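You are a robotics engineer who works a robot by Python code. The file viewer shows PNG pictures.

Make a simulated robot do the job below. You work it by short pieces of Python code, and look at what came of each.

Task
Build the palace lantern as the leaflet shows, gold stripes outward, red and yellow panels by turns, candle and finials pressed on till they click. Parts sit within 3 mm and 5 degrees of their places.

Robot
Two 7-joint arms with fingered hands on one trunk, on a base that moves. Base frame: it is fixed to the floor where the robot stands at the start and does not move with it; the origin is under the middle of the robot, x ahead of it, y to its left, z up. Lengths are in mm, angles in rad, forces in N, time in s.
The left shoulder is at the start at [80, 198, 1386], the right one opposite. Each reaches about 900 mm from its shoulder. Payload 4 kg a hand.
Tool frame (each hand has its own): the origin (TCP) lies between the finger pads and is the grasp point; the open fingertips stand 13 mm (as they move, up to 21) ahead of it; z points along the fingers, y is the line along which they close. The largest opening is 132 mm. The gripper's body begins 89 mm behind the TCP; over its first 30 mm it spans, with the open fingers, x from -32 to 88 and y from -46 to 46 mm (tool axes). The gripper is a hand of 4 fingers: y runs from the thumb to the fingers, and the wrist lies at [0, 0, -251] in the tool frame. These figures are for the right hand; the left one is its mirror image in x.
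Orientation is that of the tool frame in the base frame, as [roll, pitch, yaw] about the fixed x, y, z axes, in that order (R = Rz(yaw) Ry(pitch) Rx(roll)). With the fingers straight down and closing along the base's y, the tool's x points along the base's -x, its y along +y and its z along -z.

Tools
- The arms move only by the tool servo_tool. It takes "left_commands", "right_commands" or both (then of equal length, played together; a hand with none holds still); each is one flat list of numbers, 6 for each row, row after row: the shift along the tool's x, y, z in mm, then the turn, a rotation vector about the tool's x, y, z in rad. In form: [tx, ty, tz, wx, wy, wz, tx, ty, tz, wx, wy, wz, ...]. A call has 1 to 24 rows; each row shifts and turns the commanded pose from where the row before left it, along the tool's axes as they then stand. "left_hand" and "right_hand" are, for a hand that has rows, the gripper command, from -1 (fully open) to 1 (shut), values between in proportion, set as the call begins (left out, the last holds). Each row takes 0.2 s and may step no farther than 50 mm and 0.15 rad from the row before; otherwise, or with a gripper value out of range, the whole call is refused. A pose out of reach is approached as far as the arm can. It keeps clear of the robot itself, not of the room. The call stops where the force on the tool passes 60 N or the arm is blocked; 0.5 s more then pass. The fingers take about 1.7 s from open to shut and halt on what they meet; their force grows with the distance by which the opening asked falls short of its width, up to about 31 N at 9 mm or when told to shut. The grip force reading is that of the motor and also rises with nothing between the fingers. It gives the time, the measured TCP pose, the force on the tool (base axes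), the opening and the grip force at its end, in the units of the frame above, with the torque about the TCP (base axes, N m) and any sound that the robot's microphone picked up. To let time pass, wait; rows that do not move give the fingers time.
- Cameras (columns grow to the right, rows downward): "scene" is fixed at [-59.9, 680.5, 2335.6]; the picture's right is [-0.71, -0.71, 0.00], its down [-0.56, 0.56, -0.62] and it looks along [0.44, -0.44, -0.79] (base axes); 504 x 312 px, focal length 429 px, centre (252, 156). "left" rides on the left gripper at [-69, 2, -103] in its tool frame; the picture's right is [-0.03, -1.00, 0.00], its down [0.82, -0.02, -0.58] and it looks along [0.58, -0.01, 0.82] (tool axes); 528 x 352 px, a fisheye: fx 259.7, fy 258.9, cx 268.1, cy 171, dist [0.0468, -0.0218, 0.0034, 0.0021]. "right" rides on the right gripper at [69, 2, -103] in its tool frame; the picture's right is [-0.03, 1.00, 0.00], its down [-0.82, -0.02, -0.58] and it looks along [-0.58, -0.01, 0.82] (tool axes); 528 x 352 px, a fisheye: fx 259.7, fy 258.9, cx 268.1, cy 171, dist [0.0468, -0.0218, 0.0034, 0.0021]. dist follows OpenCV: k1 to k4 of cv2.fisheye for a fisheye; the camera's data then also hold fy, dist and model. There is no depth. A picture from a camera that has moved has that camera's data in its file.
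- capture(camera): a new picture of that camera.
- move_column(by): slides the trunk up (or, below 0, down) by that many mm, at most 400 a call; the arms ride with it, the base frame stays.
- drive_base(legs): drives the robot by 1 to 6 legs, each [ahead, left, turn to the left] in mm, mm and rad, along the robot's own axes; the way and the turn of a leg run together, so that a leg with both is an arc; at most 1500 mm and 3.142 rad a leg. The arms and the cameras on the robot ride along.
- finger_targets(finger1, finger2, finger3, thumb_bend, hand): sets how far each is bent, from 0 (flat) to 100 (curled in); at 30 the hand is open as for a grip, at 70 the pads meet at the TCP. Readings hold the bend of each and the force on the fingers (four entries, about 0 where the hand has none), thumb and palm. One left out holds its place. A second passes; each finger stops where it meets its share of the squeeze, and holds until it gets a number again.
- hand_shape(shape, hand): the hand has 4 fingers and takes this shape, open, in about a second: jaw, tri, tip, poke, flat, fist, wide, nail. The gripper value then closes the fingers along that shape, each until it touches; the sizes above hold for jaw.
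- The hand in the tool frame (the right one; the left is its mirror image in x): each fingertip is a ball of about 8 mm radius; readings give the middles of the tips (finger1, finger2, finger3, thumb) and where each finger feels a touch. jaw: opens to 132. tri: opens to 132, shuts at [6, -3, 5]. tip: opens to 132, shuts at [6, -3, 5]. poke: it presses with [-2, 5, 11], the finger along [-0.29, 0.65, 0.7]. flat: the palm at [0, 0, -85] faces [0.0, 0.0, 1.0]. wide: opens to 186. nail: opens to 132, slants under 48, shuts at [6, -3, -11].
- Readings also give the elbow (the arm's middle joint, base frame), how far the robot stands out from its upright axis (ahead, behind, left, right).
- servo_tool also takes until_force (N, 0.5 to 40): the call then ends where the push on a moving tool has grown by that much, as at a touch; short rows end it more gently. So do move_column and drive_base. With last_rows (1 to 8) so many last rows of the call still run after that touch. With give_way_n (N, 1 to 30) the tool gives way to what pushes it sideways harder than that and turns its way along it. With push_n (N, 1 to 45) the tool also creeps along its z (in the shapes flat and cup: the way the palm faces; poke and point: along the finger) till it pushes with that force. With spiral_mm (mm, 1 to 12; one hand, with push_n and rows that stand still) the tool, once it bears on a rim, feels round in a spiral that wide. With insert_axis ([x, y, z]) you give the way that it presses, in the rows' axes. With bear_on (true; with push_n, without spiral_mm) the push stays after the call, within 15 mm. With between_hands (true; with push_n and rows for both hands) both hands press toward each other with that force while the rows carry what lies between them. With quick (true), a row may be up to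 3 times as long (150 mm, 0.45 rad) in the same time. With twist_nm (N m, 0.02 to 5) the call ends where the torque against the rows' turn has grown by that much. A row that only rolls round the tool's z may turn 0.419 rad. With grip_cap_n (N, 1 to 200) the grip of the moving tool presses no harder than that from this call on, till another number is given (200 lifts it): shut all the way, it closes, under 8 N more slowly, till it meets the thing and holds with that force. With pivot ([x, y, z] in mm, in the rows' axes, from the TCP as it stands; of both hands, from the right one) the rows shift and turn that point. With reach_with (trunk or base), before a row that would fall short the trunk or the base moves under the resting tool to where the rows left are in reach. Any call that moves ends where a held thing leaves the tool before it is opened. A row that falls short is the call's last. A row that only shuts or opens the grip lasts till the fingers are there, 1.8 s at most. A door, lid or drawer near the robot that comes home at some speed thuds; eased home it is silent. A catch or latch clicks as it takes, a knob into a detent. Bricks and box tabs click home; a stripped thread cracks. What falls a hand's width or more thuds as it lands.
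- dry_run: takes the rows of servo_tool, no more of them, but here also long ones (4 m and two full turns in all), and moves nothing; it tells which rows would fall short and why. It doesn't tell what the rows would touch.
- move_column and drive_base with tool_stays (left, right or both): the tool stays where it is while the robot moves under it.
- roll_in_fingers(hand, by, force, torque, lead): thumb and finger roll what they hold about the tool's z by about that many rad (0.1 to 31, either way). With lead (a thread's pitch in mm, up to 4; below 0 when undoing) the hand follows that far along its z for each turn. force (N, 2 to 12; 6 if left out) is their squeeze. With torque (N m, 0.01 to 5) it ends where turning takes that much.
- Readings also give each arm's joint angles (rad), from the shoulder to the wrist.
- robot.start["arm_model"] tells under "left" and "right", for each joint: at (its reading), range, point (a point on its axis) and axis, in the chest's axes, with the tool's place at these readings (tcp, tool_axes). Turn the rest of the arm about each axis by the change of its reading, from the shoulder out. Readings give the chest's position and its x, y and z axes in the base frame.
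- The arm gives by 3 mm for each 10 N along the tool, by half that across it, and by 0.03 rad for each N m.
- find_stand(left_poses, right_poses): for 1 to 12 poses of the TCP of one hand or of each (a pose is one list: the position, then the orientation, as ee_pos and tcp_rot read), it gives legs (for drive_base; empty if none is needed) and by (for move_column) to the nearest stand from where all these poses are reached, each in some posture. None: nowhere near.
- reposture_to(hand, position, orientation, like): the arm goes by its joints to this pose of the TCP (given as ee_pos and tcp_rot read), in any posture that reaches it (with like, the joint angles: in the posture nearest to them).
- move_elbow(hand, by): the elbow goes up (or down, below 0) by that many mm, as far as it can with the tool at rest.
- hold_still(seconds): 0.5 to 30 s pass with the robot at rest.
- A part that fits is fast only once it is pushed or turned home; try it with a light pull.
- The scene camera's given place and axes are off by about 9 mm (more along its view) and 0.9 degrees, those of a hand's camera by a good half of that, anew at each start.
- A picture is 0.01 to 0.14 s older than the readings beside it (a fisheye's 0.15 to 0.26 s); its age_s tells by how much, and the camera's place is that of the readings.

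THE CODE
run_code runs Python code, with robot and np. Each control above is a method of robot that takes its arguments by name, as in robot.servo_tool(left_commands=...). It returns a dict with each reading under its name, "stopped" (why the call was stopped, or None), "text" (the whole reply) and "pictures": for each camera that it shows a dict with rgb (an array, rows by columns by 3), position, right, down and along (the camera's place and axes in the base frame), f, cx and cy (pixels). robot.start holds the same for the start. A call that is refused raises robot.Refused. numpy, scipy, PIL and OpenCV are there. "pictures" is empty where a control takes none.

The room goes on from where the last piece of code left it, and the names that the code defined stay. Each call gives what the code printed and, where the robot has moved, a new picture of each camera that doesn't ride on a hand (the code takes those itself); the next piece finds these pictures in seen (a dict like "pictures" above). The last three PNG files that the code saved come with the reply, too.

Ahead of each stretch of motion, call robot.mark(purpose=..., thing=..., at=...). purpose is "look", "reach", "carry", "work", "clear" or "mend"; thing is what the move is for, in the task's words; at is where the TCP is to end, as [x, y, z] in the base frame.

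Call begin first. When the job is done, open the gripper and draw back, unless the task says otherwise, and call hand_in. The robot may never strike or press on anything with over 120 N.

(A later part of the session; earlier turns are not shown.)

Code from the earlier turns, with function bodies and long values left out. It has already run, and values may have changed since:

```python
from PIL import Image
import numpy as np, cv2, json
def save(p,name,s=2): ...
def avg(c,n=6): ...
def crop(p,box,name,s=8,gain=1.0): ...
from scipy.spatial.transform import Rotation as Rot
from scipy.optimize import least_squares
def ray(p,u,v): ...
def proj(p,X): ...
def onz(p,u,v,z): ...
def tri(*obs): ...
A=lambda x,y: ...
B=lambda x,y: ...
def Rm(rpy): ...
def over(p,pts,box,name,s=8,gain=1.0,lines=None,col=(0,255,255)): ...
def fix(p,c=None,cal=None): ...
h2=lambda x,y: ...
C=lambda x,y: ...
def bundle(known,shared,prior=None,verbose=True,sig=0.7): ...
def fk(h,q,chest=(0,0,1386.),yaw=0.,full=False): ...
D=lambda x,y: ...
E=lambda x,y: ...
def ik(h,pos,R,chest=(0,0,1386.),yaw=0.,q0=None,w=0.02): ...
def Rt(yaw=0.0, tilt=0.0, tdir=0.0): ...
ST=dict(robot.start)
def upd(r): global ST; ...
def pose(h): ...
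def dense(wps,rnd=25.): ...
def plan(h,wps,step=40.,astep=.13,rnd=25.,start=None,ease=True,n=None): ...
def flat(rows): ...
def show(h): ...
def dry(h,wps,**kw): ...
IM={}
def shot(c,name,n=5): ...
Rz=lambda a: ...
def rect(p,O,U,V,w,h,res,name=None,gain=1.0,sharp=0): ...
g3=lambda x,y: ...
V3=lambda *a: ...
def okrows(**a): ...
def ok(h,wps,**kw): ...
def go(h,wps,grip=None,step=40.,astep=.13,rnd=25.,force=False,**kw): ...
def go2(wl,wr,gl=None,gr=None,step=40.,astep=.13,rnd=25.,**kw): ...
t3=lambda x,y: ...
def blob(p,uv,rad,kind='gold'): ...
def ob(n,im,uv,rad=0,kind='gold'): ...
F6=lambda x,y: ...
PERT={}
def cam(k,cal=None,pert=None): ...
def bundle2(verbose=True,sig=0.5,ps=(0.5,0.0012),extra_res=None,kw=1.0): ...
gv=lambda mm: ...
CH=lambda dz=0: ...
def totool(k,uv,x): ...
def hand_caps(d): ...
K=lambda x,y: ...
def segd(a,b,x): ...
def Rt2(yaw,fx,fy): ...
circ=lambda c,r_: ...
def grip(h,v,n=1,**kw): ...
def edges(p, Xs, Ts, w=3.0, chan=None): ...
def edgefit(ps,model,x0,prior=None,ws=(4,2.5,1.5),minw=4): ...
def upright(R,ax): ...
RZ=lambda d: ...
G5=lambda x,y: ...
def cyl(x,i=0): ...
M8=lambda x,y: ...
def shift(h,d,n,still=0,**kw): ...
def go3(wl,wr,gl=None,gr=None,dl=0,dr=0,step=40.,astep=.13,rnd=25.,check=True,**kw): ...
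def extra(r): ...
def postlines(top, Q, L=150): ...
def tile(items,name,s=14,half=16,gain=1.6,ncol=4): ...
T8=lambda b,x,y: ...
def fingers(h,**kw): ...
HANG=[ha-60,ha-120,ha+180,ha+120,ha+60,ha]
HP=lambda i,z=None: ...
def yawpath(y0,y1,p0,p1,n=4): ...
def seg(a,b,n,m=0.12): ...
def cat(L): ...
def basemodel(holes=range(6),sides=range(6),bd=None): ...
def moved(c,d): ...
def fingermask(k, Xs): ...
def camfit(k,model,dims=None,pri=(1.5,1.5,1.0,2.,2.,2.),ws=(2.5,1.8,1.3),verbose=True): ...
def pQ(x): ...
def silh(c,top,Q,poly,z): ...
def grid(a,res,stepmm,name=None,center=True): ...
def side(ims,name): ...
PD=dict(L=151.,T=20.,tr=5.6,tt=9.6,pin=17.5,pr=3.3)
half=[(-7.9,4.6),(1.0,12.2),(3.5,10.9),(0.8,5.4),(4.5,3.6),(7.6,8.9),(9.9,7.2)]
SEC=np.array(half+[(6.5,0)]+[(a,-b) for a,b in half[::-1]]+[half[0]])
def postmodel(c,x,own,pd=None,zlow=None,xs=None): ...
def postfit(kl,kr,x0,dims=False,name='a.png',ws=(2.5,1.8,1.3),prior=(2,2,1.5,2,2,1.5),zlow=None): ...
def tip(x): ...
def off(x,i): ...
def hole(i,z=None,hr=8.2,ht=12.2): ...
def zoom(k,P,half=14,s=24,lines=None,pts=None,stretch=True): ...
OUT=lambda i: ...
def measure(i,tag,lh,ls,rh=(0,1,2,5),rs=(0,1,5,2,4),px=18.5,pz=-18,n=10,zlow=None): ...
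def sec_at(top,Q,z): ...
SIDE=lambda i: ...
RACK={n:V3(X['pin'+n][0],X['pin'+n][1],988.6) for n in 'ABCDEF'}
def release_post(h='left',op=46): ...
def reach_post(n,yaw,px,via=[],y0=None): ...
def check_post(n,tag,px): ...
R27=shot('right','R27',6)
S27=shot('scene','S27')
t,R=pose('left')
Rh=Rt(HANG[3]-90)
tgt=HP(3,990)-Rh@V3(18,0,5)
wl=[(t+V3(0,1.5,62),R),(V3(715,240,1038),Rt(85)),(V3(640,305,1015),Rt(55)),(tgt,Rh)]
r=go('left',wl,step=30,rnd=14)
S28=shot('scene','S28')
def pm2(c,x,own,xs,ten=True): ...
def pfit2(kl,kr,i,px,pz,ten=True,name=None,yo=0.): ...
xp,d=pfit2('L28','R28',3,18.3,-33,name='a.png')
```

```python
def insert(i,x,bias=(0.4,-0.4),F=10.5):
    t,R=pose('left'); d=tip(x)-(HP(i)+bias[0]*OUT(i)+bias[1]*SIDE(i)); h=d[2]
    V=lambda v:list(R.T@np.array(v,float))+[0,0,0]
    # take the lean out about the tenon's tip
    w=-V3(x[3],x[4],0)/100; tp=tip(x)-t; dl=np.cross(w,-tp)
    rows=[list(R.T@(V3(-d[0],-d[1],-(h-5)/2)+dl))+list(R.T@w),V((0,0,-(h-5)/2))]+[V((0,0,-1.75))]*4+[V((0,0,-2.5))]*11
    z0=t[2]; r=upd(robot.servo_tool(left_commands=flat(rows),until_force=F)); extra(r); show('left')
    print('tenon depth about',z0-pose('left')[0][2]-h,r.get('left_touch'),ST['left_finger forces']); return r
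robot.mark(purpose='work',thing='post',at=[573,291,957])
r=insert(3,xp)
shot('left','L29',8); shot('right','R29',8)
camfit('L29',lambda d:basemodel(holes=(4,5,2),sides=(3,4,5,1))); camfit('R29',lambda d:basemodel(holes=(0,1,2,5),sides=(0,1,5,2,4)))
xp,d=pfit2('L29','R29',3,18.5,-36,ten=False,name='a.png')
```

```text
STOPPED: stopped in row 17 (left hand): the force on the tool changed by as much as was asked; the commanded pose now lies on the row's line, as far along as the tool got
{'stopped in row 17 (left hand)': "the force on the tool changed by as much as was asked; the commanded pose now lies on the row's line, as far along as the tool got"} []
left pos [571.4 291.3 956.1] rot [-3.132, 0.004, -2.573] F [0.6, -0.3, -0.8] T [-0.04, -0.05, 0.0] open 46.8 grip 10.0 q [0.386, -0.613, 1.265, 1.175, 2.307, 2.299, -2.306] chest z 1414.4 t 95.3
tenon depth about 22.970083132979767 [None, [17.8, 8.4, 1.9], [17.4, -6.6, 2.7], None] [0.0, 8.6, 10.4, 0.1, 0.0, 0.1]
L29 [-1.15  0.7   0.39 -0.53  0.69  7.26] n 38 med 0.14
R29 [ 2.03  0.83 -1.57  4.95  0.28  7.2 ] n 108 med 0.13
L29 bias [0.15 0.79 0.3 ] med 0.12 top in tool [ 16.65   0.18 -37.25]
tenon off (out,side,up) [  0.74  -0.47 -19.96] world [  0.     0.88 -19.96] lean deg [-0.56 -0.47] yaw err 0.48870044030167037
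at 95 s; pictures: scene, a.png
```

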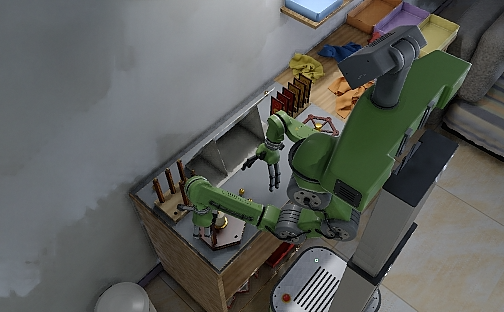

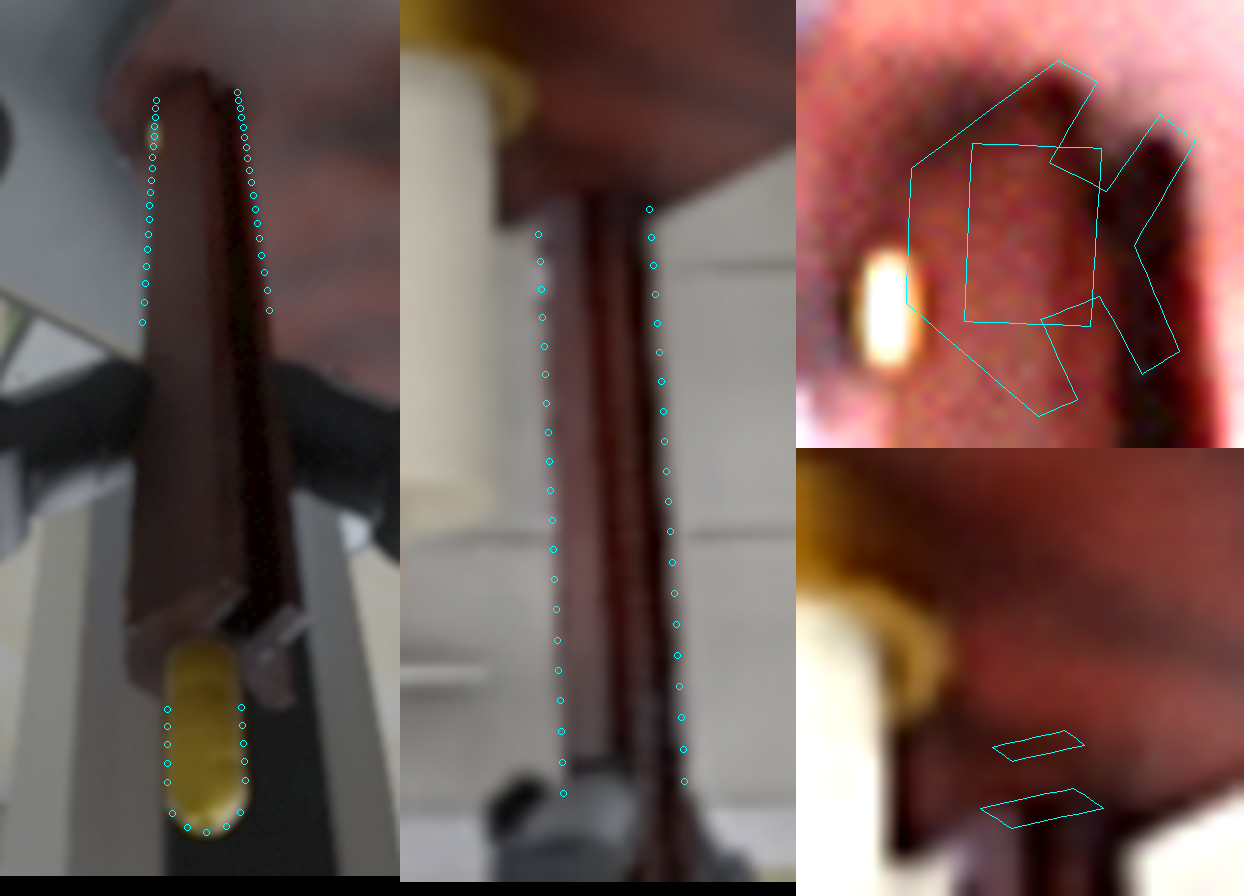

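```python
def release_post(h='left',b=56):
    robot.mark(purpose='clear',thing='post',at=[float(v) for v in pose(h)[0]+V3(0,0,70)])
    r=fingers(h,finger1=b,finger2=b,finger3=b,thumb_bend=b)
    tp=np.abs(np.array(ST[h+'_fingertips'])[:,1])
    assert max(ST[h+'_finger forces'])<0.6 and tp.min()>24,'not released'
def pin_in_tool(k,ztop,guess):
    # pin alone, height known
    c=cam(k)
    def model(x,j):
        b=V3(x[0],x[1],ztop); pc=b+V3(0,0,PD['pin']); v=pc-c['position']; v/=np.linalg.norm(v); e1=np.cross(v,[0,0,1]); e1/=np.linalg.norm(e1); e2=np.cross(e1,v); out=[]
        for sg in(1,-1): out.append(seg(b+V3(0,0,7)+sg*PD['pr']*e1,pc+sg*PD['pr']*e1,5))
        a=np.radians([30,50,70,90,110,130,150]); out.append((pc+PD['pr']*(np.cos(a)[:,None]*e1+np.sin(a)[:,None]*e2),-np.sin(a)[:,None]*e1+np.cos(a)[:,None]*e2))
        return cat(out)
    # start from the gold blob's far end
    a=c['rgb'].astype(float); m=(((a[...,0]+a[...,1])/2-a[...,2])/(a.mean(2)+25)>0.5).astype(np.uint8); nl,lab,stt,cen=cv2.connectedComponentsWithStats(m)
    uv=proj(c,V3(guess[0],guess[1],ztop+10))[0]; j=1+np.argmin(np.linalg.norm(cen[1:]-uv,axis=1)+1e3*(stt[1:,4]<80))
    p0=onz(c,*cen[j],ztop+10.5)
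    x,sd,mm=edgefit([c],model,p0[:2],np.array([3,3.]),ws=(4,2.5,1.8))
    h=c['cam']; s_=IM[k]['st']; d=Rm(s_[h+'_tcp_rot']).T@(V3(*x,ztop)-np.array(s_[h+'_ee_pos'])); print(k,'pin',x,'in tool',d)
    return d,x,model(x,0)[0]
def check_post(n,tag):
    k='L'+tag; shot('left',k,6); d,x,P=pin_in_tool(k,988.6,RACK[n])
    over(cam(k),P,(170,30,390,300),'a.png',3,1.7,[sec_at(V3(*x,988.6),RZ(2.7),0)]); return d
pin_in_tool('L19',988.6,RACK['D']); pin_in_tool('L20',988.6,RACK['D']); pin_in_tool('L21',988.6,RACK['D']); pin_in_tool('L27',988.6,RACK['E'])
release_post()
r=reach_post('E',92.7,-18)
d=check_post('E','30')
R30=shot('right','R30',6); crop(R30,(180,120,380,330),'b.png',4,1.2)
```

```text
L19 pin [765.22 304.37] in tool [ 16.44   1.06 -18.35]
L20 pin [764.47 303.91] in tool [ 13.3    1.07 -17.04]
L21 pin [764.97 302.78] in tool [ 14.45   0.72 -17.04]
L27 pin [768.4  243.03] in tool [-18.33  -1.04 -12.51]
{'left_mean force': [0.14, -0.03, -0.52], 'right_mean force': [-0.08, -0.11, 0.15]} []
left pos [570.8 292.2 957.9] rot [-3.136, 0.005, -2.57] F [0.1, -0.2, -0.4] T [-0.02, 0.04, 0.01] open 46.5 grip 0.1 q [0.386, -0.613, 1.267, 1.175, 2.307, 2.299, -2.304] chest z 1414.6 t 96.3
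 tips [[-17.8, 30.8, 5.2], [17.9, 30.7, 4.9], [17.8, -32.4, 4.5], [-18.8, -31.1, 5.9]] None [0.0, 0.1, 0.0, 0.0, 0.1, 0.0] [56.0, 56.0, 56.0, 57.0]
left pos [767.3 223.4 971.1] rot [-3.14, -0.004, -1.523] F [-0.5, 0.1, 0.0] T [0.01, 0.0, -0.02] open 46.5 grip 0.2 q [0.086, 0.262, 0.688, 0.873, 2.311, 2.292, -0.951] chest z 1413.7 t 99.7
 err [-1.9   0.01 -0.9 ] [-0.22 -0.1   0.04]
L30 pin [767.85 245.12] in tool [-21.6   -1.62 -17.58]
at 100 s; pictures: scene, a.png, b.png
```

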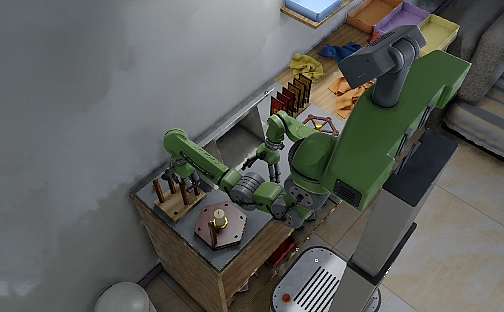

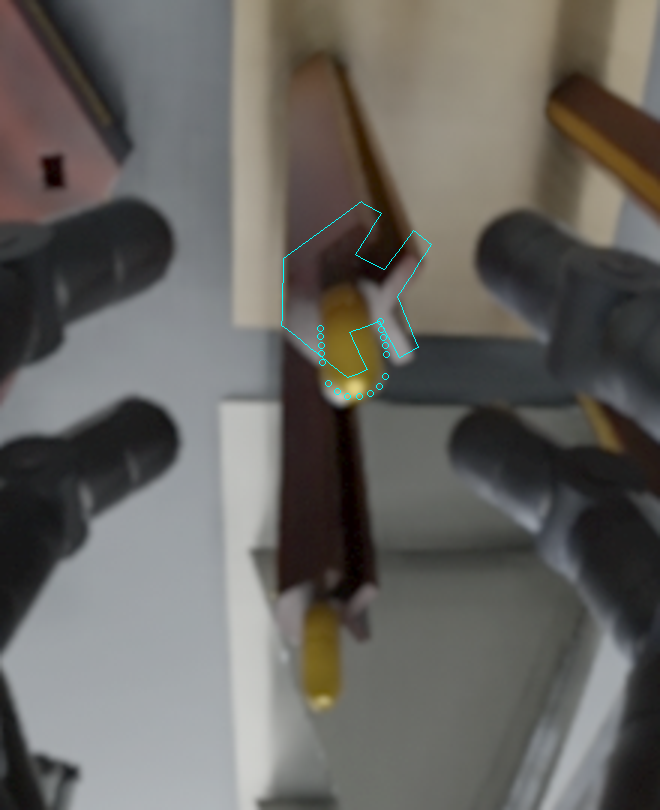

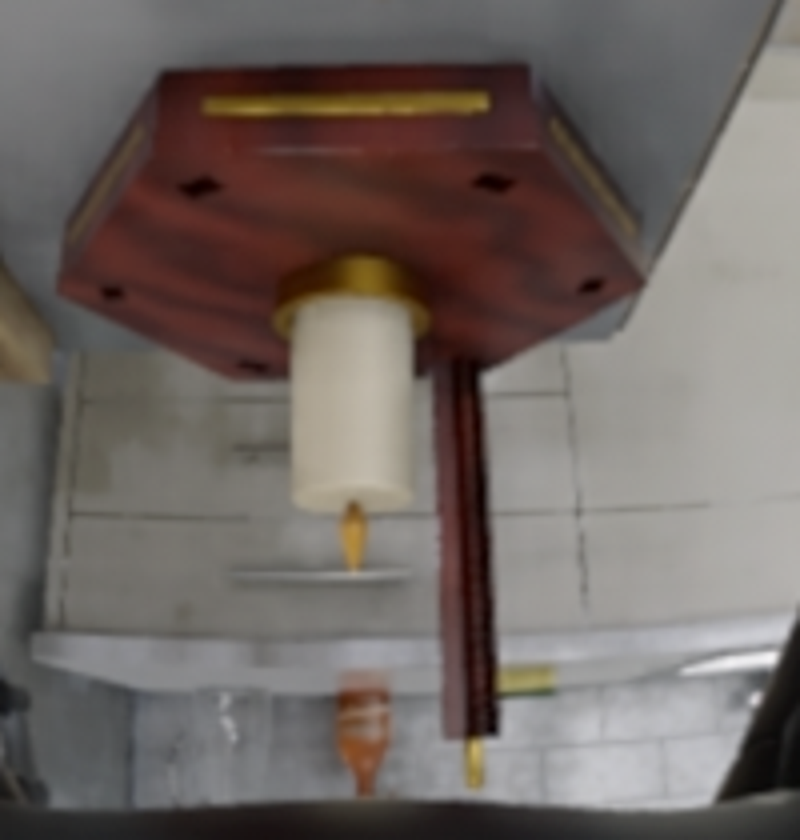

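```python
r=fingers('left',finger1=80,thumb_bend=80)
shot('left','L31',6); over(cam('L31'),None,(170,30,390,300),'a.png',4,1.7)
```

```text
{'left_mean force': [-0.13, 0.06, -0.08], 'right_mean force': [-0.13, -0.09, -0.01]} []
left pos [767.3 223.2 970.9] rot [3.139, -0.004, -1.52] F [-0.5, 0.7, -0.6] T [-0.02, 0.11, 0.02] open 10.2 grip 17.8 q [0.084, 0.265, 0.686, 0.869, 2.309, 2.292, -0.951] chest z 1413.7 t 100.9
 tips [[-18.2, 29.0, 4.4], [17.9, 30.7, 4.9], [18.5, -31.0, 5.3], [-17.6, 5.0, -0.9]] [[-18.4, 23.9, 3.5], None, None, [-17.9, 8.8, 0.1]] [17.7, 0.1, 0.0, 0.0, 19.3, 0.0] [57.0, 56.0, 56.0, 78.0]
at 101 s; pictures: scene, a.png
```

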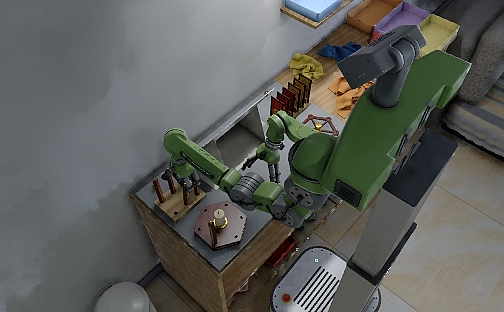

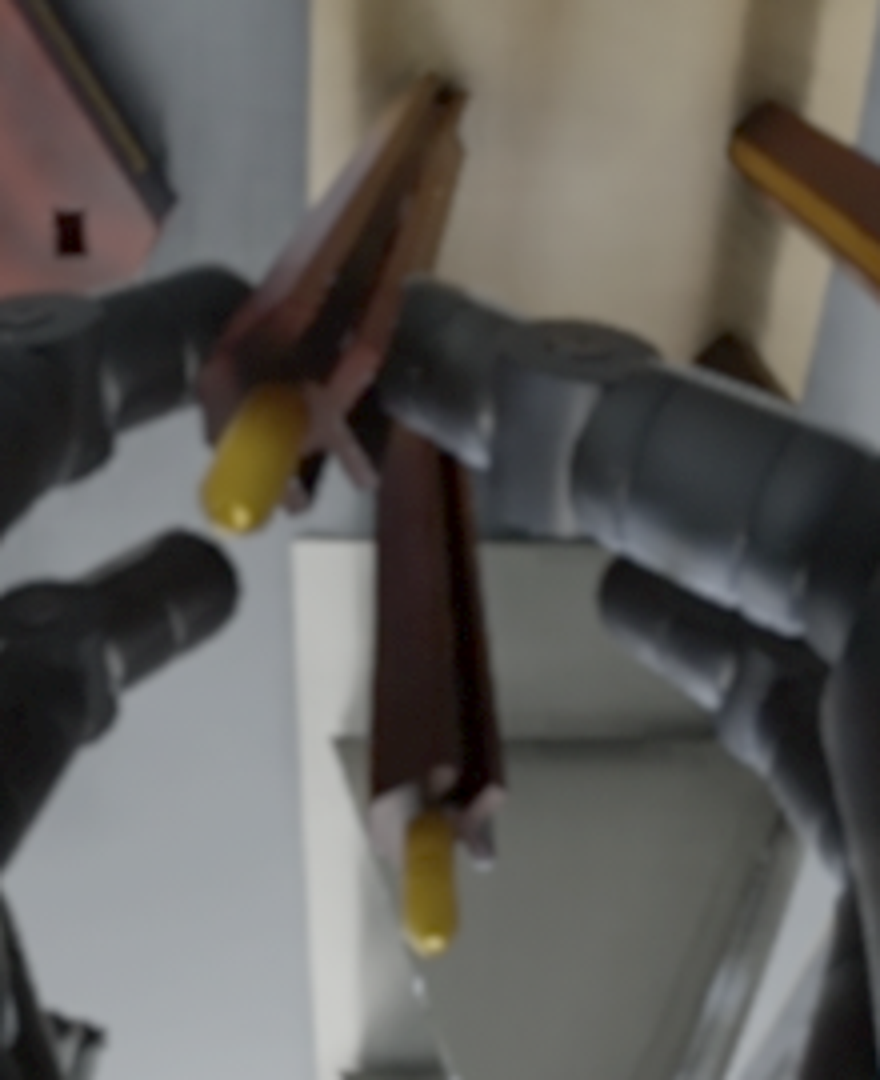

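```python
robot.mark(purpose='mend',thing='post',at=[767,223,971])
r=fingers('left',thumb_bend=68,finger1=72)
shot('left','L31',6); over(cam('L31'),None,(170,30,390,300),'a.png',4,1.7)
```

```text
{'left_mean force': [-0.27, 0.02, -0.03], 'right_mean force': [-0.15, -0.03, 0.04]} []
left pos [767.7 223.2 971.4] rot [-3.14, -0.004, -1.52] F [0.5, 0.5, 0.0] T [0.01, -0.02, 0.02] open 17.8 grip 0.1 q [0.084, 0.262, 0.688, 0.871, 2.311, 2.29, -0.949] chest z 1413.7 t 102.0
 tips [[-18.0, 20.8, 6.2], [17.9, 30.7, 4.9], [18.5, -31.0, 5.3], [-18.7, -12.6, 6.2]] None [0.0, 0.0, 0.0, 0.1, 0.0, 0.0] [62.0, 56.0, 56.0, 68.0]
at 102 s; pictures: scene, a.png
```

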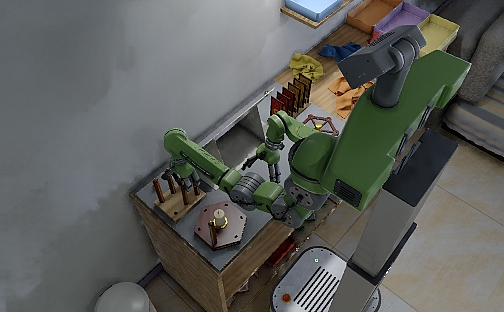

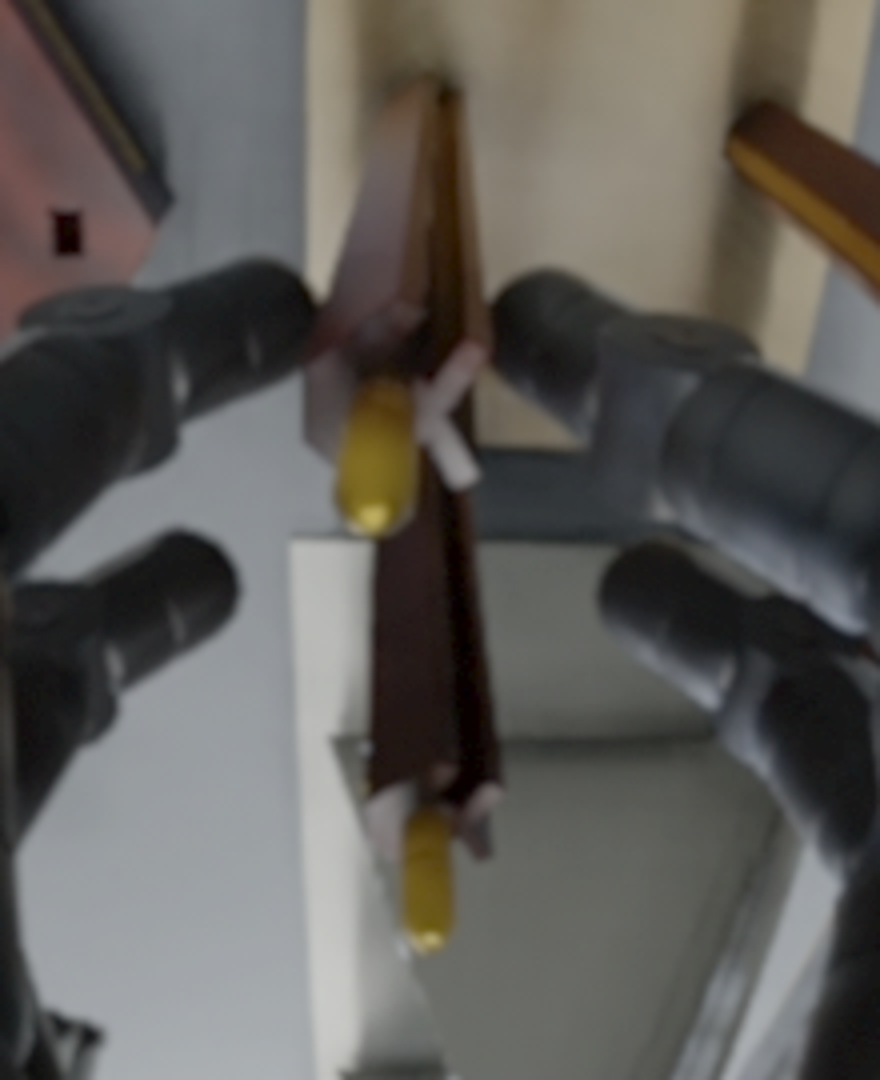

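```python
r=fingers('left',finger1=78)
shot('left','L31',6); over(cam('L31'),None,(170,30,390,300),'a.png',4,1.7)
```

```text
{'left_mean force': [0.24, 0.03, 0.0], 'right_mean force': [-0.21, 0.11, 0.28]} []
left pos [767.6 223.2 971.1] rot [-3.14, -0.004, -1.52] F [0.5, 0.1, -0.3] T [-0.03, 0.01, -0.02] open 10.2 grip 14.2 q [0.084, 0.262, 0.686, 0.873, 2.311, 2.29, -0.949] chest z 1413.7 t 103.3
 tips [[-18.2, 15.3, 4.8], [17.9, 30.7, 4.9], [18.5, -31.0, 5.3], [-18.6, -10.1, 5.1]] [[-17.6, 9.8, 5.9], None, None, [-18.1, -5.9, 5.3]] [14.3, 0.0, 0.0, 0.1, 15.1, 0.0] [66.0, 56.0, 56.0, 68.0]
at 103 s; pictures: scene, a.png
```

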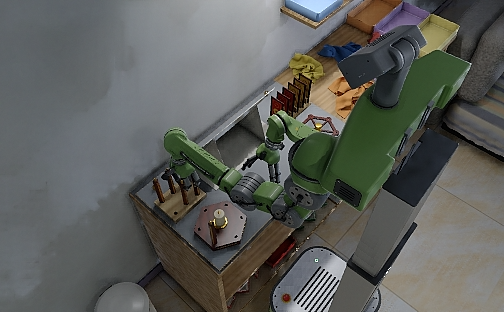

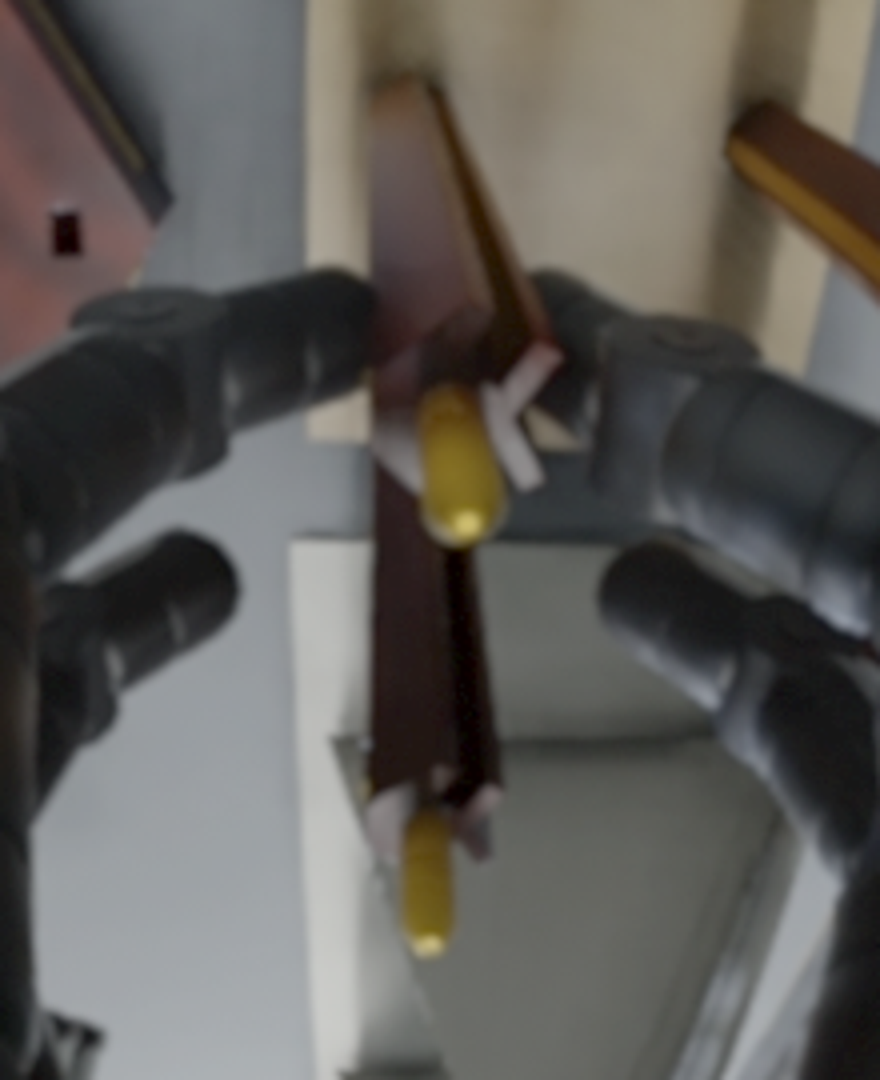

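```python
def hover(i,yaw,pt,ztip=853.):
    # pt: the post's shoulder top in the tool frame
    Rh=Rt(yaw); return HP(i,ztip+173)-Rh@V3(*pt),Rh
t,R=pose('left'); pt=(-18,1.8,-16.5)
wl=[(t+V3(0,0,62),R),(V3(700,205,1033),R),(V3(640,138,1025),R),(V3(560,138,1018),R),hover(2,HANG[2]-90,pt)]
robot.mark(purpose='carry',thing='post',at=[520,188,976])
r=go('left',wl,step=32,rnd=16)
print(ST['left_finger forces'],r.get('left_touch'))
shot('left','L32',8); shot('right','R32',8)
camfit('L32',lambda d:basemodel(holes=(1,0,5),sides=(1,2,0))); camfit('R32',lambda d:basemodel(holes=(0,1,5),sides=(0,1,5,4)))
xp,d=pfit2('L32','R32',2,-18,-16.5,name='a.png')
over(cam('L32'),basemodel()[0],(130,0,528,260),'b.png',3,1.7)
```

```text
left pos [ 521.8  187.5 1009.9] rot [-3.139, -0.001, -1.53] F [0.2, 0.2, 0.1] T [-0.03, 0.06, 0.01] open 10.1 grip 14.7 q [0.106, -0.956, 1.361, 1.55, 2.122, 2.55, -1.169] chest z 1417.6 t 106.3
 err [1.14 0.05 0.4 ] [-0.05 -0.15 -0.17]
[14.1, 0.0, 0.0, 0.0, 15.2, 0.0] [[-18.3, 10.7, 5.4], None, None, [-18.2, -5.2, 4.8]]
L32 [ 2.33  0.15 -0.43 -0.12 -0.02  5.54] n 23 med 0.13
R32 [ 1.28  1.74 -0.28  1.03 -1.58  5.26] n 84 med 0.14
L32 bias [-3.58  0.99  3.85] med 0.24 top in tool [  6.2   -4.05 -16.08]
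tenon off (out,side,up) [-10.13  10.91  12.41] world [ 10.6  -10.46  12.41] lean deg [ 4.39 -0.08] yaw err 0.15130830271689888
at 106 s; pictures: scene, a.png, b.png
```

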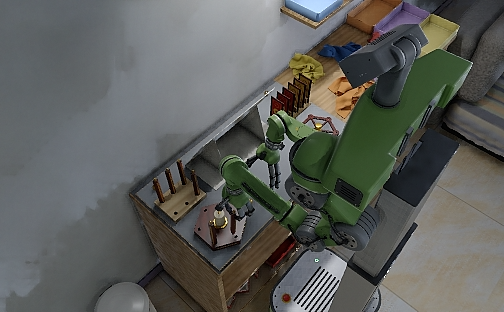

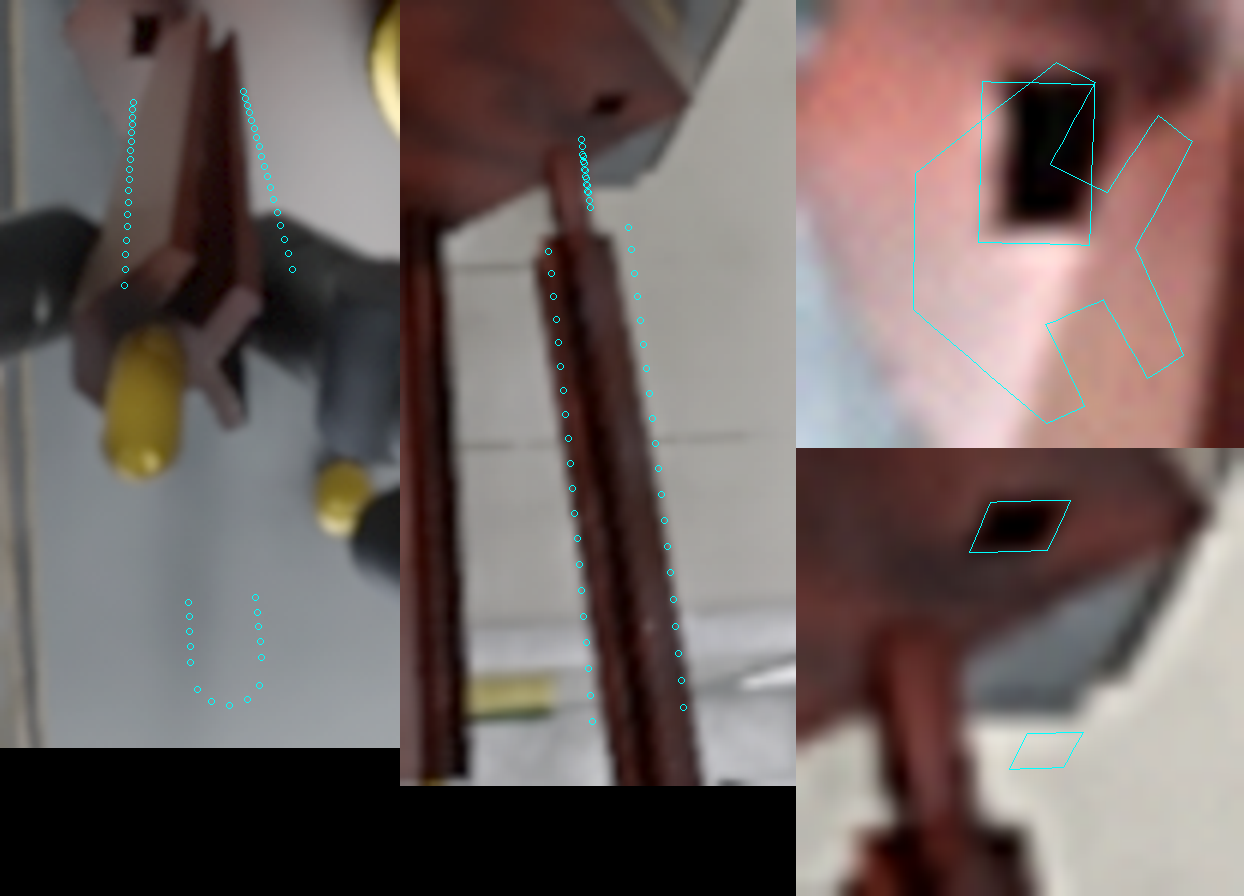

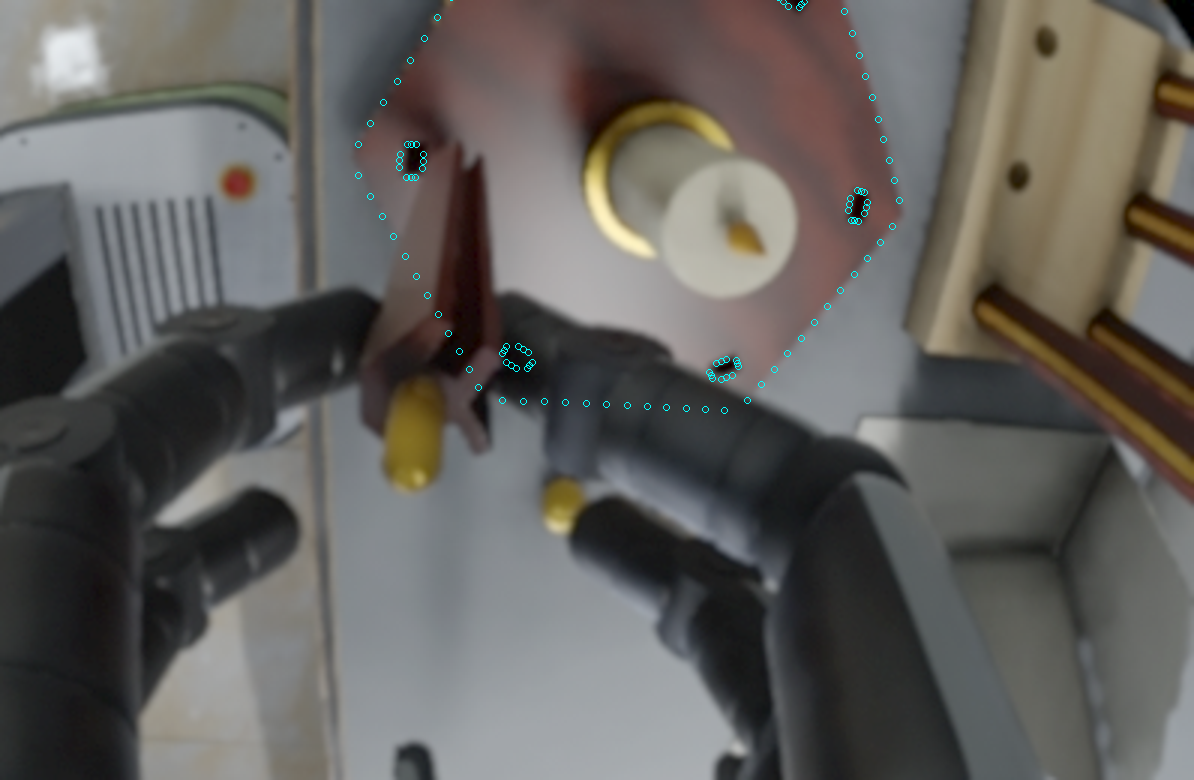

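```python
_pm2=pm2
def pm3(c,x,own,xs,ten=True):
    P0,T0=_pm2(c,x,own,xs,ten); out=[(P0,T0)]
    top=V3(*x[:3]); Q=pQ([0,0,0,x[3],x[4],xs[5]]); L=PD['L']; P=lambda s,z:top+Q@V3(s[0],s[1],z); cl=pQ(xs).T@(c['position']-V3(*xs[:3]))
    if own:
        sg=np.sign(cl[1]); sh=lambda s:(s[0],(s[1]-0.7)*sg)
        for a,b,n in((1,2,3),(5,6,3)): out.append(seg(P(sh(half[a]),-L),P(sh(half[b]),-L),n,.3))
    elif ten:
        tn=np.array([(sx*PD['tr']/2,sy*PD['tt']/2) for sx,sy in((1,1),(-1,1),(-1,-1),(1,-1))]); k=int(np.argmax([((tn[k]+tn[(k+1)%4])/2/np.linalg.norm(tn[k]+tn[(k+1)%4]))@cl[:2] for k in range(4)]))
        out.append(seg(P(tn[k],-L-PD['T']),P(tn[(k+1)%4],-L-PD['T']),4,.3))
    return cat(out)
def pfit2(kl,kr,i,px,pz,ten=True,name=None,yo=0.,py=-0.3,lean=(0,0),ws=(5,3.5,2.5,1.8,1.4),ends=True):
    pm=pm3 if ends else _pm2
    s_=IM[kl]['st']; t=np.array(s_['left_ee_pos'])+PERT[kl][:3]; R=Rot.from_rotvec(PERT[kl][3:]).as_matrix()@Rm(s_['left_tcp_rot'])
    yw=np.degrees(np.arctan2(R[1,1],R[0,1])); yw=min((yw,yw+180),key=lambda a:abs((a-HANG[i])%360-180))+yo
    xs=np.array([*(t+R@V3(px,py,pz)),*lean,yw]); cs=[cam(kl),cam(kr)]; x0=np.array([*xs[:5],.25,.4,-.1])
    vis=[(lambda uv:(uv[:,1]<312)&(uv[:,1]>3))(proj(c,pm(c,x0,j==0,xs,ten)[0])) for j,c in enumerate(cs)]
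    model=lambda x,j:tuple(a[vis[j]] for a in pm(cs[j],x,j==0,xs,ten))
    x,sd,m=edgefit(cs,model,x0,np.array([1.0,1.0,3,3,3,.2,.3,.3]),ws=ws)
    xf=np.array([*x[:5],yw]); print(kl,'bias',x[5:],'med',round(m,2),'top in tool',R.T@(x[:3]-t)); d=off(xf,i)
    if name:
        ims=[]
        for j,c in enumerate(cs):
            P=model(x,j)[0]; uv=proj(c,P); u0=int(uv[:,0].mean()); v0=int(uv[:,1].min())-22; H=int(np.ptp(uv[:,1]))+34; s=max(3,min(7,int(900/H)))
            ims.append(over(c,P,(u0-int(200/s),v0,u0+int(200/s),v0+H),None,s,1.7 if j==0 else 1.3))
        z=tip(xf)[2]; ft=xf[:3]-152*pQ(xf)[:,2]
        zs=[zoom(kl,ft,half=16,s=14,lines=[sec_at(ft,pQ(xf),0),hole(i)]),zoom(kr,HP(i,max(z+5,845)),half=16,s=14,lines=[hole(i),hole(i,z+12,5.6,9.6)])]
        zz=Image.new('RGB',(448,896)); zz.paste(zs[0],(0,0)); zz.paste(zs[1],(0,448)); side(ims+[zz],name)
    return xf,d
for tg,px,pz in(('22',18,-17),('23',18,-19),('25',18,-19),('28',19,-34)): pfit2('L'+tg,'R'+tg,3,px,pz)
pfit2('L29','R29',3,18,-36,ten=False)
xp,d=pfit2('L32','R32',2,-18,-16.5,name='a.png',py=4,lean=(0,-9))
```

```text
L22 bias [0.23 0.24 0.08] med 0.14 top in tool [ 17.55   0.12 -17.04]
tenon off (out,side,up) [ 0.19 -0.31 16.06] world [ 0.16  0.33 16.06] lean deg [0.17 0.4 ] yaw err 0.302075881447081
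L23 bias [ 0.31  0.39 -0.51] med 0.19 top in tool [ 17.51  -1.23 -19.57]
tenon off (out,side,up) [ 0.5  -0.39 -0.5 ] world [ 0.06  0.64 -0.5 ] lean deg [0.77 1.32] yaw err 0.40271681523989855
L25 bias [ 0.29  0.41 -0.5 ] med 0.11 top in tool [ 17.3   -0.36 -18.15]
tenon off (out,side,up) [ 0.52 -0.7  -0.18] world [ 0.31  0.81 -0.18] lean deg [0.38 0.34] yaw err 0.31445735306573397
L28 bias [ 0.23  0.72 -0.23] med 0.12 top in tool [ 20.01  -1.24 -34.13]
tenon off (out,side,up) [-1.54  1.25 13.98] world [-0.23 -1.98 13.98] lean deg [0.65 0.56] yaw err 0.8508275140868591
L29 bias [ 0.16  0.78 -0.1 ] med 0.13 top in tool [ 16.65   0.18 -37.24]
tenon off (out,side,up) [  0.73  -0.48 -19.97] world [  0.01   0.88 -19.97] lean deg [-0.56 -0.48] yaw err 0.48870044030167037
L32 bias [-0.43  0.66 -0.18] med 0.15 top in tool [-11.21   3.26  -3.23]
tenon off (out,side,up) [-14.11  -0.28  -0.41] world [14.08  0.89 -0.41] lean deg [ 2.5  -3.91] yaw err 0.15130830271689888
at 106 s; pictures: a.png
```

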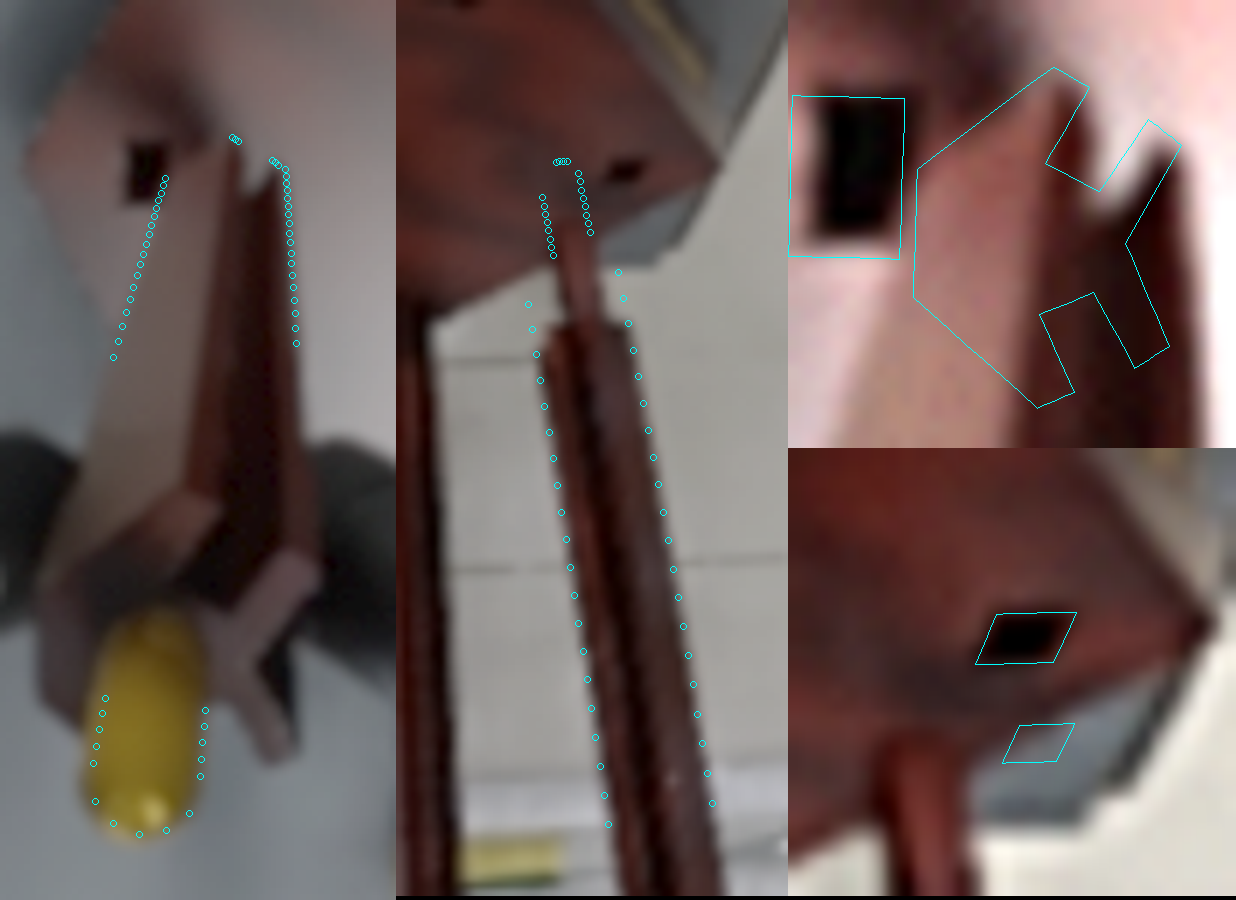

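```python
def edgefit(ps,model,x0,prior=None,ws=(4,2.5,1.5),minw=4,more=None):
    x=np.array(x0,float); x00=x.copy()
    for w in ws:
        E=[edges(p,*model(x,i),w=w) for i,p in enumerate(ps)]; sc=max(1.,w/1.3)
        def f(x):
            r=np.concatenate([((proj(p,model(x,i)[0])-e[0])*e[1]).sum(1)*(e[2]>minw)*np.minimum(1,e[2]/15)/.3 for i,(p,e) in enumerate(zip(ps,E))])
            f.m=np.median(np.abs(r))*.3
            r=[np.sign(r)*np.sqrt(np.log1p((r/sc)**2))*sc*.7]
            if prior is not None: r.append((x-x00)/prior)
            if more is not None: r.append(more(x))
            return np.concatenate(r)
        s=least_squares(f,x); x=s.x
    f(x); return x,np.sqrt(np.diag(np.linalg.inv(s.jac.T@s.jac+1e-9*np.eye(len(x))))),float(f.m)
def pm3(c,x,own,xs,ten=True):
    P0,T0=_pm2(c,x,own,xs,ten); out=[(P0,T0)]
    top=V3(*x[:3]); Q=pQ([0,0,0,x[3],x[4],xs[5]]); L=PD['L']; P=lambda s,z:top+Q@V3(s[0],s[1],z); cl=pQ(xs).T@(c['position']-V3(*xs[:3]))
    if own:
        sg=np.sign(cl[1]); sh=lambda s:(s[0],(s[1]-0.9)*sg)
        for a,b,n in((1,2,3),(5,6,3)): out.append(seg(P(sh(half[a]),-L),P(sh(half[b]),-L),n,.3))
    elif ten:
        e=np.array([cl[1],-cl[0]]); e=e/np.linalg.norm(e); v=cl[:2]/np.linalg.norm(cl[:2]); pr=SEC@e
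        for u in (pr.min()+1.6,pr.min()+2.6,pr.max()-1.6,pr.max()-2.6):
            hit=[a+(b-a)*(u-a@e)/((b-a)@e) for a,b in zip(SEC[:-1],SEC[1:]) if (a@e-u)*(b@e-u)<0]; s=max(hit,key=lambda q:q@v)
            out.append((P(s,-L+.3)[None],(Q@V3(e[0],e[1],0))[None]))
        tn=np.array([(sx*PD['tr']/2,sy*PD['tt']/2) for sx,sy in((1,1),(-1,1),(-1,-1),(1,-1))]); k=int(np.argmax([((tn[k]+tn[(k+1)%4])/2/np.linalg.norm(tn[k]+tn[(k+1)%4]))@cl[:2] for k in range(4)]))
        out.append(seg(P(tn[k],-L-PD['T']),P(tn[(k+1)%4],-L-PD['T']),3,.35))
    return cat(out)
def pfit2(kl,kr,i,px,pz,ten=True,name=None,yo=0.,py=-0.3,lean=(0,0),ws=(5,3.5,2.5,1.8,1.4)):
    pm=pm3
    s_=IM[kl]['st']; t=np.array(s_['left_ee_pos'])+PERT[kl][:3]; R=Rot.from_rotvec(PERT[kl][3:]).as_matrix()@Rm(s_['left_tcp_rot'])
    yw=np.degrees(np.arctan2(R[1,1],R[0,1])); yw=min((yw,yw+180),key=lambda a:abs((a-HANG[i])%360-180))+yo
    pinch=t+R@V3(px,py,5); ax=pQ([0,0,0,*lean,0])[:,2]
    xs=np.array([*(pinch+ax*(5-pz)),*lean,yw]); cs=[cam(kl),cam(kr)]; x0=np.array([*xs[:5],.25,.45,-.1])
    vis=[(lambda uv:(uv[:,1]<312)&(uv[:,1]>3))(proj(c,pm(c,x0,j==0,xs,ten)[0])) for j,c in enumerate(cs)]
    model=lambda x,j:tuple(a[vis[j]] for a in pm(cs[j],x,j==0,xs,ten))
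    more=lambda x:(R.T@(x[:3]-pQ([*x[:5],0])[:,2]*(5-pz)-pinch))[:2]/np.array([.6,1.])
    x,sd,m=edgefit(cs,model,x0,np.array([3,3,1.5,3,3,.2,.3,.3]),ws=ws,more=more)
    xf=np.array([*x[:5],yw]); print(kl,'bias',x[5:],'med',round(m,2),'top in tool',R.T@(x[:3]-t)); d=off(xf,i)
    if name:
        ims=[]
        for j,c in enumerate(cs):
            P=model(x,j)[0]; uv=proj(c,P); u0=int(uv[:,0].mean()); v0=int(uv[:,1].min())-22; H=int(np.ptp(uv[:,1]))+34; s=max(3,min(7,int(900/H)))
            ims.append(over(c,P,(u0-int(200/s),v0,u0+int(200/s),v0+H),None,s,1.7 if j==0 else 1.3))
        z=tip(xf)[2]; ft=xf[:3]-152*pQ(xf)[:,2]
        zs=[zoom(kl,ft,half=16,s=14,lines=[sec_at(ft,pQ(xf),0),hole(i)]),zoom(kr,HP(i,max(z+9,845)),half=16,s=14,lines=[hole(i),hole(i,z+12,5.6,9.6),sec_at(ft,pQ(xf),0)])]
        zz=Image.new('RGB',(448,896)); zz.paste(zs[0],(0,0)); zz.paste(zs[1],(0,448)); side(ims+[zz],name)
    return xf,d
for tg,px,pz in(('22',18,-17),('23',18,-19),('25',18,-19),('28',18,-33)): pfit2('L'+tg,'R'+tg,3,px,pz)
pfit2('L29','R29',3,18,-36,ten=False)
xp,d=pfit2('L32','R32',2,-18.2,-15,name='a.png',py=2.7,lean=(0,-8))
```

```text
L22 bias [0.23 0.28 0.04] med 0.15 top in tool [ 17.55   0.1  -17.09]
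tenon off (out,side,up) [ 0.21 -0.3  16.11] world [ 0.14  0.34 16.11] lean deg [0.18 0.4 ] yaw err 0.302075881447081
L23 bias [ 0.3   0.41 -0.35] med 0.19 top in tool [ 17.77  -1.25 -19.31]
tenon off (out,side,up) [ 0.52 -0.47 -0.76] world [ 0.11  0.69 -0.76] lean deg [0.84 1.23] yaw err 0.40271681523989855
L25 bias [ 0.28  0.43 -0.39] med 0.12 top in tool [ 17.42  -0.37 -18.07]
tenon off (out,side,up) [ 0.52 -0.71 -0.26] world [ 0.32  0.82 -0.26] lean deg [0.41 0.31] yaw err 0.31445735306573397
L28 bias [ 0.27  0.63 -0.21] med 0.15 top in tool [ 19.26  -1.15 -34.6 ]
tenon off (out,side,up) [-1.58  1.39 14.45] world [-0.32 -2.08 14.45] lean deg [0.46 0.78] yaw err 0.8508275140868591
L29 bias [ 0.16  0.72 -0.1 ] med 0.12 top in tool [ 17.06   0.15 -36.97]
tenon off (out,side,up) [  0.75  -0.72 -20.24] world [  0.2    1.02 -20.24] lean deg [-0.43 -0.65] yaw err 0.48870044030167037
L32 bias [ 0.16  0.21 -0.51] med 0.39 top in tool [-17.87   3.84 -14.61]
tenon off (out,side,up) [-13.23  -1.11  10.8 ] world [13.17  1.69 10.8 ] lean deg [ 0.57 -3.92] yaw err 0.15130830271689888
at 106 s; pictures: a.png
```

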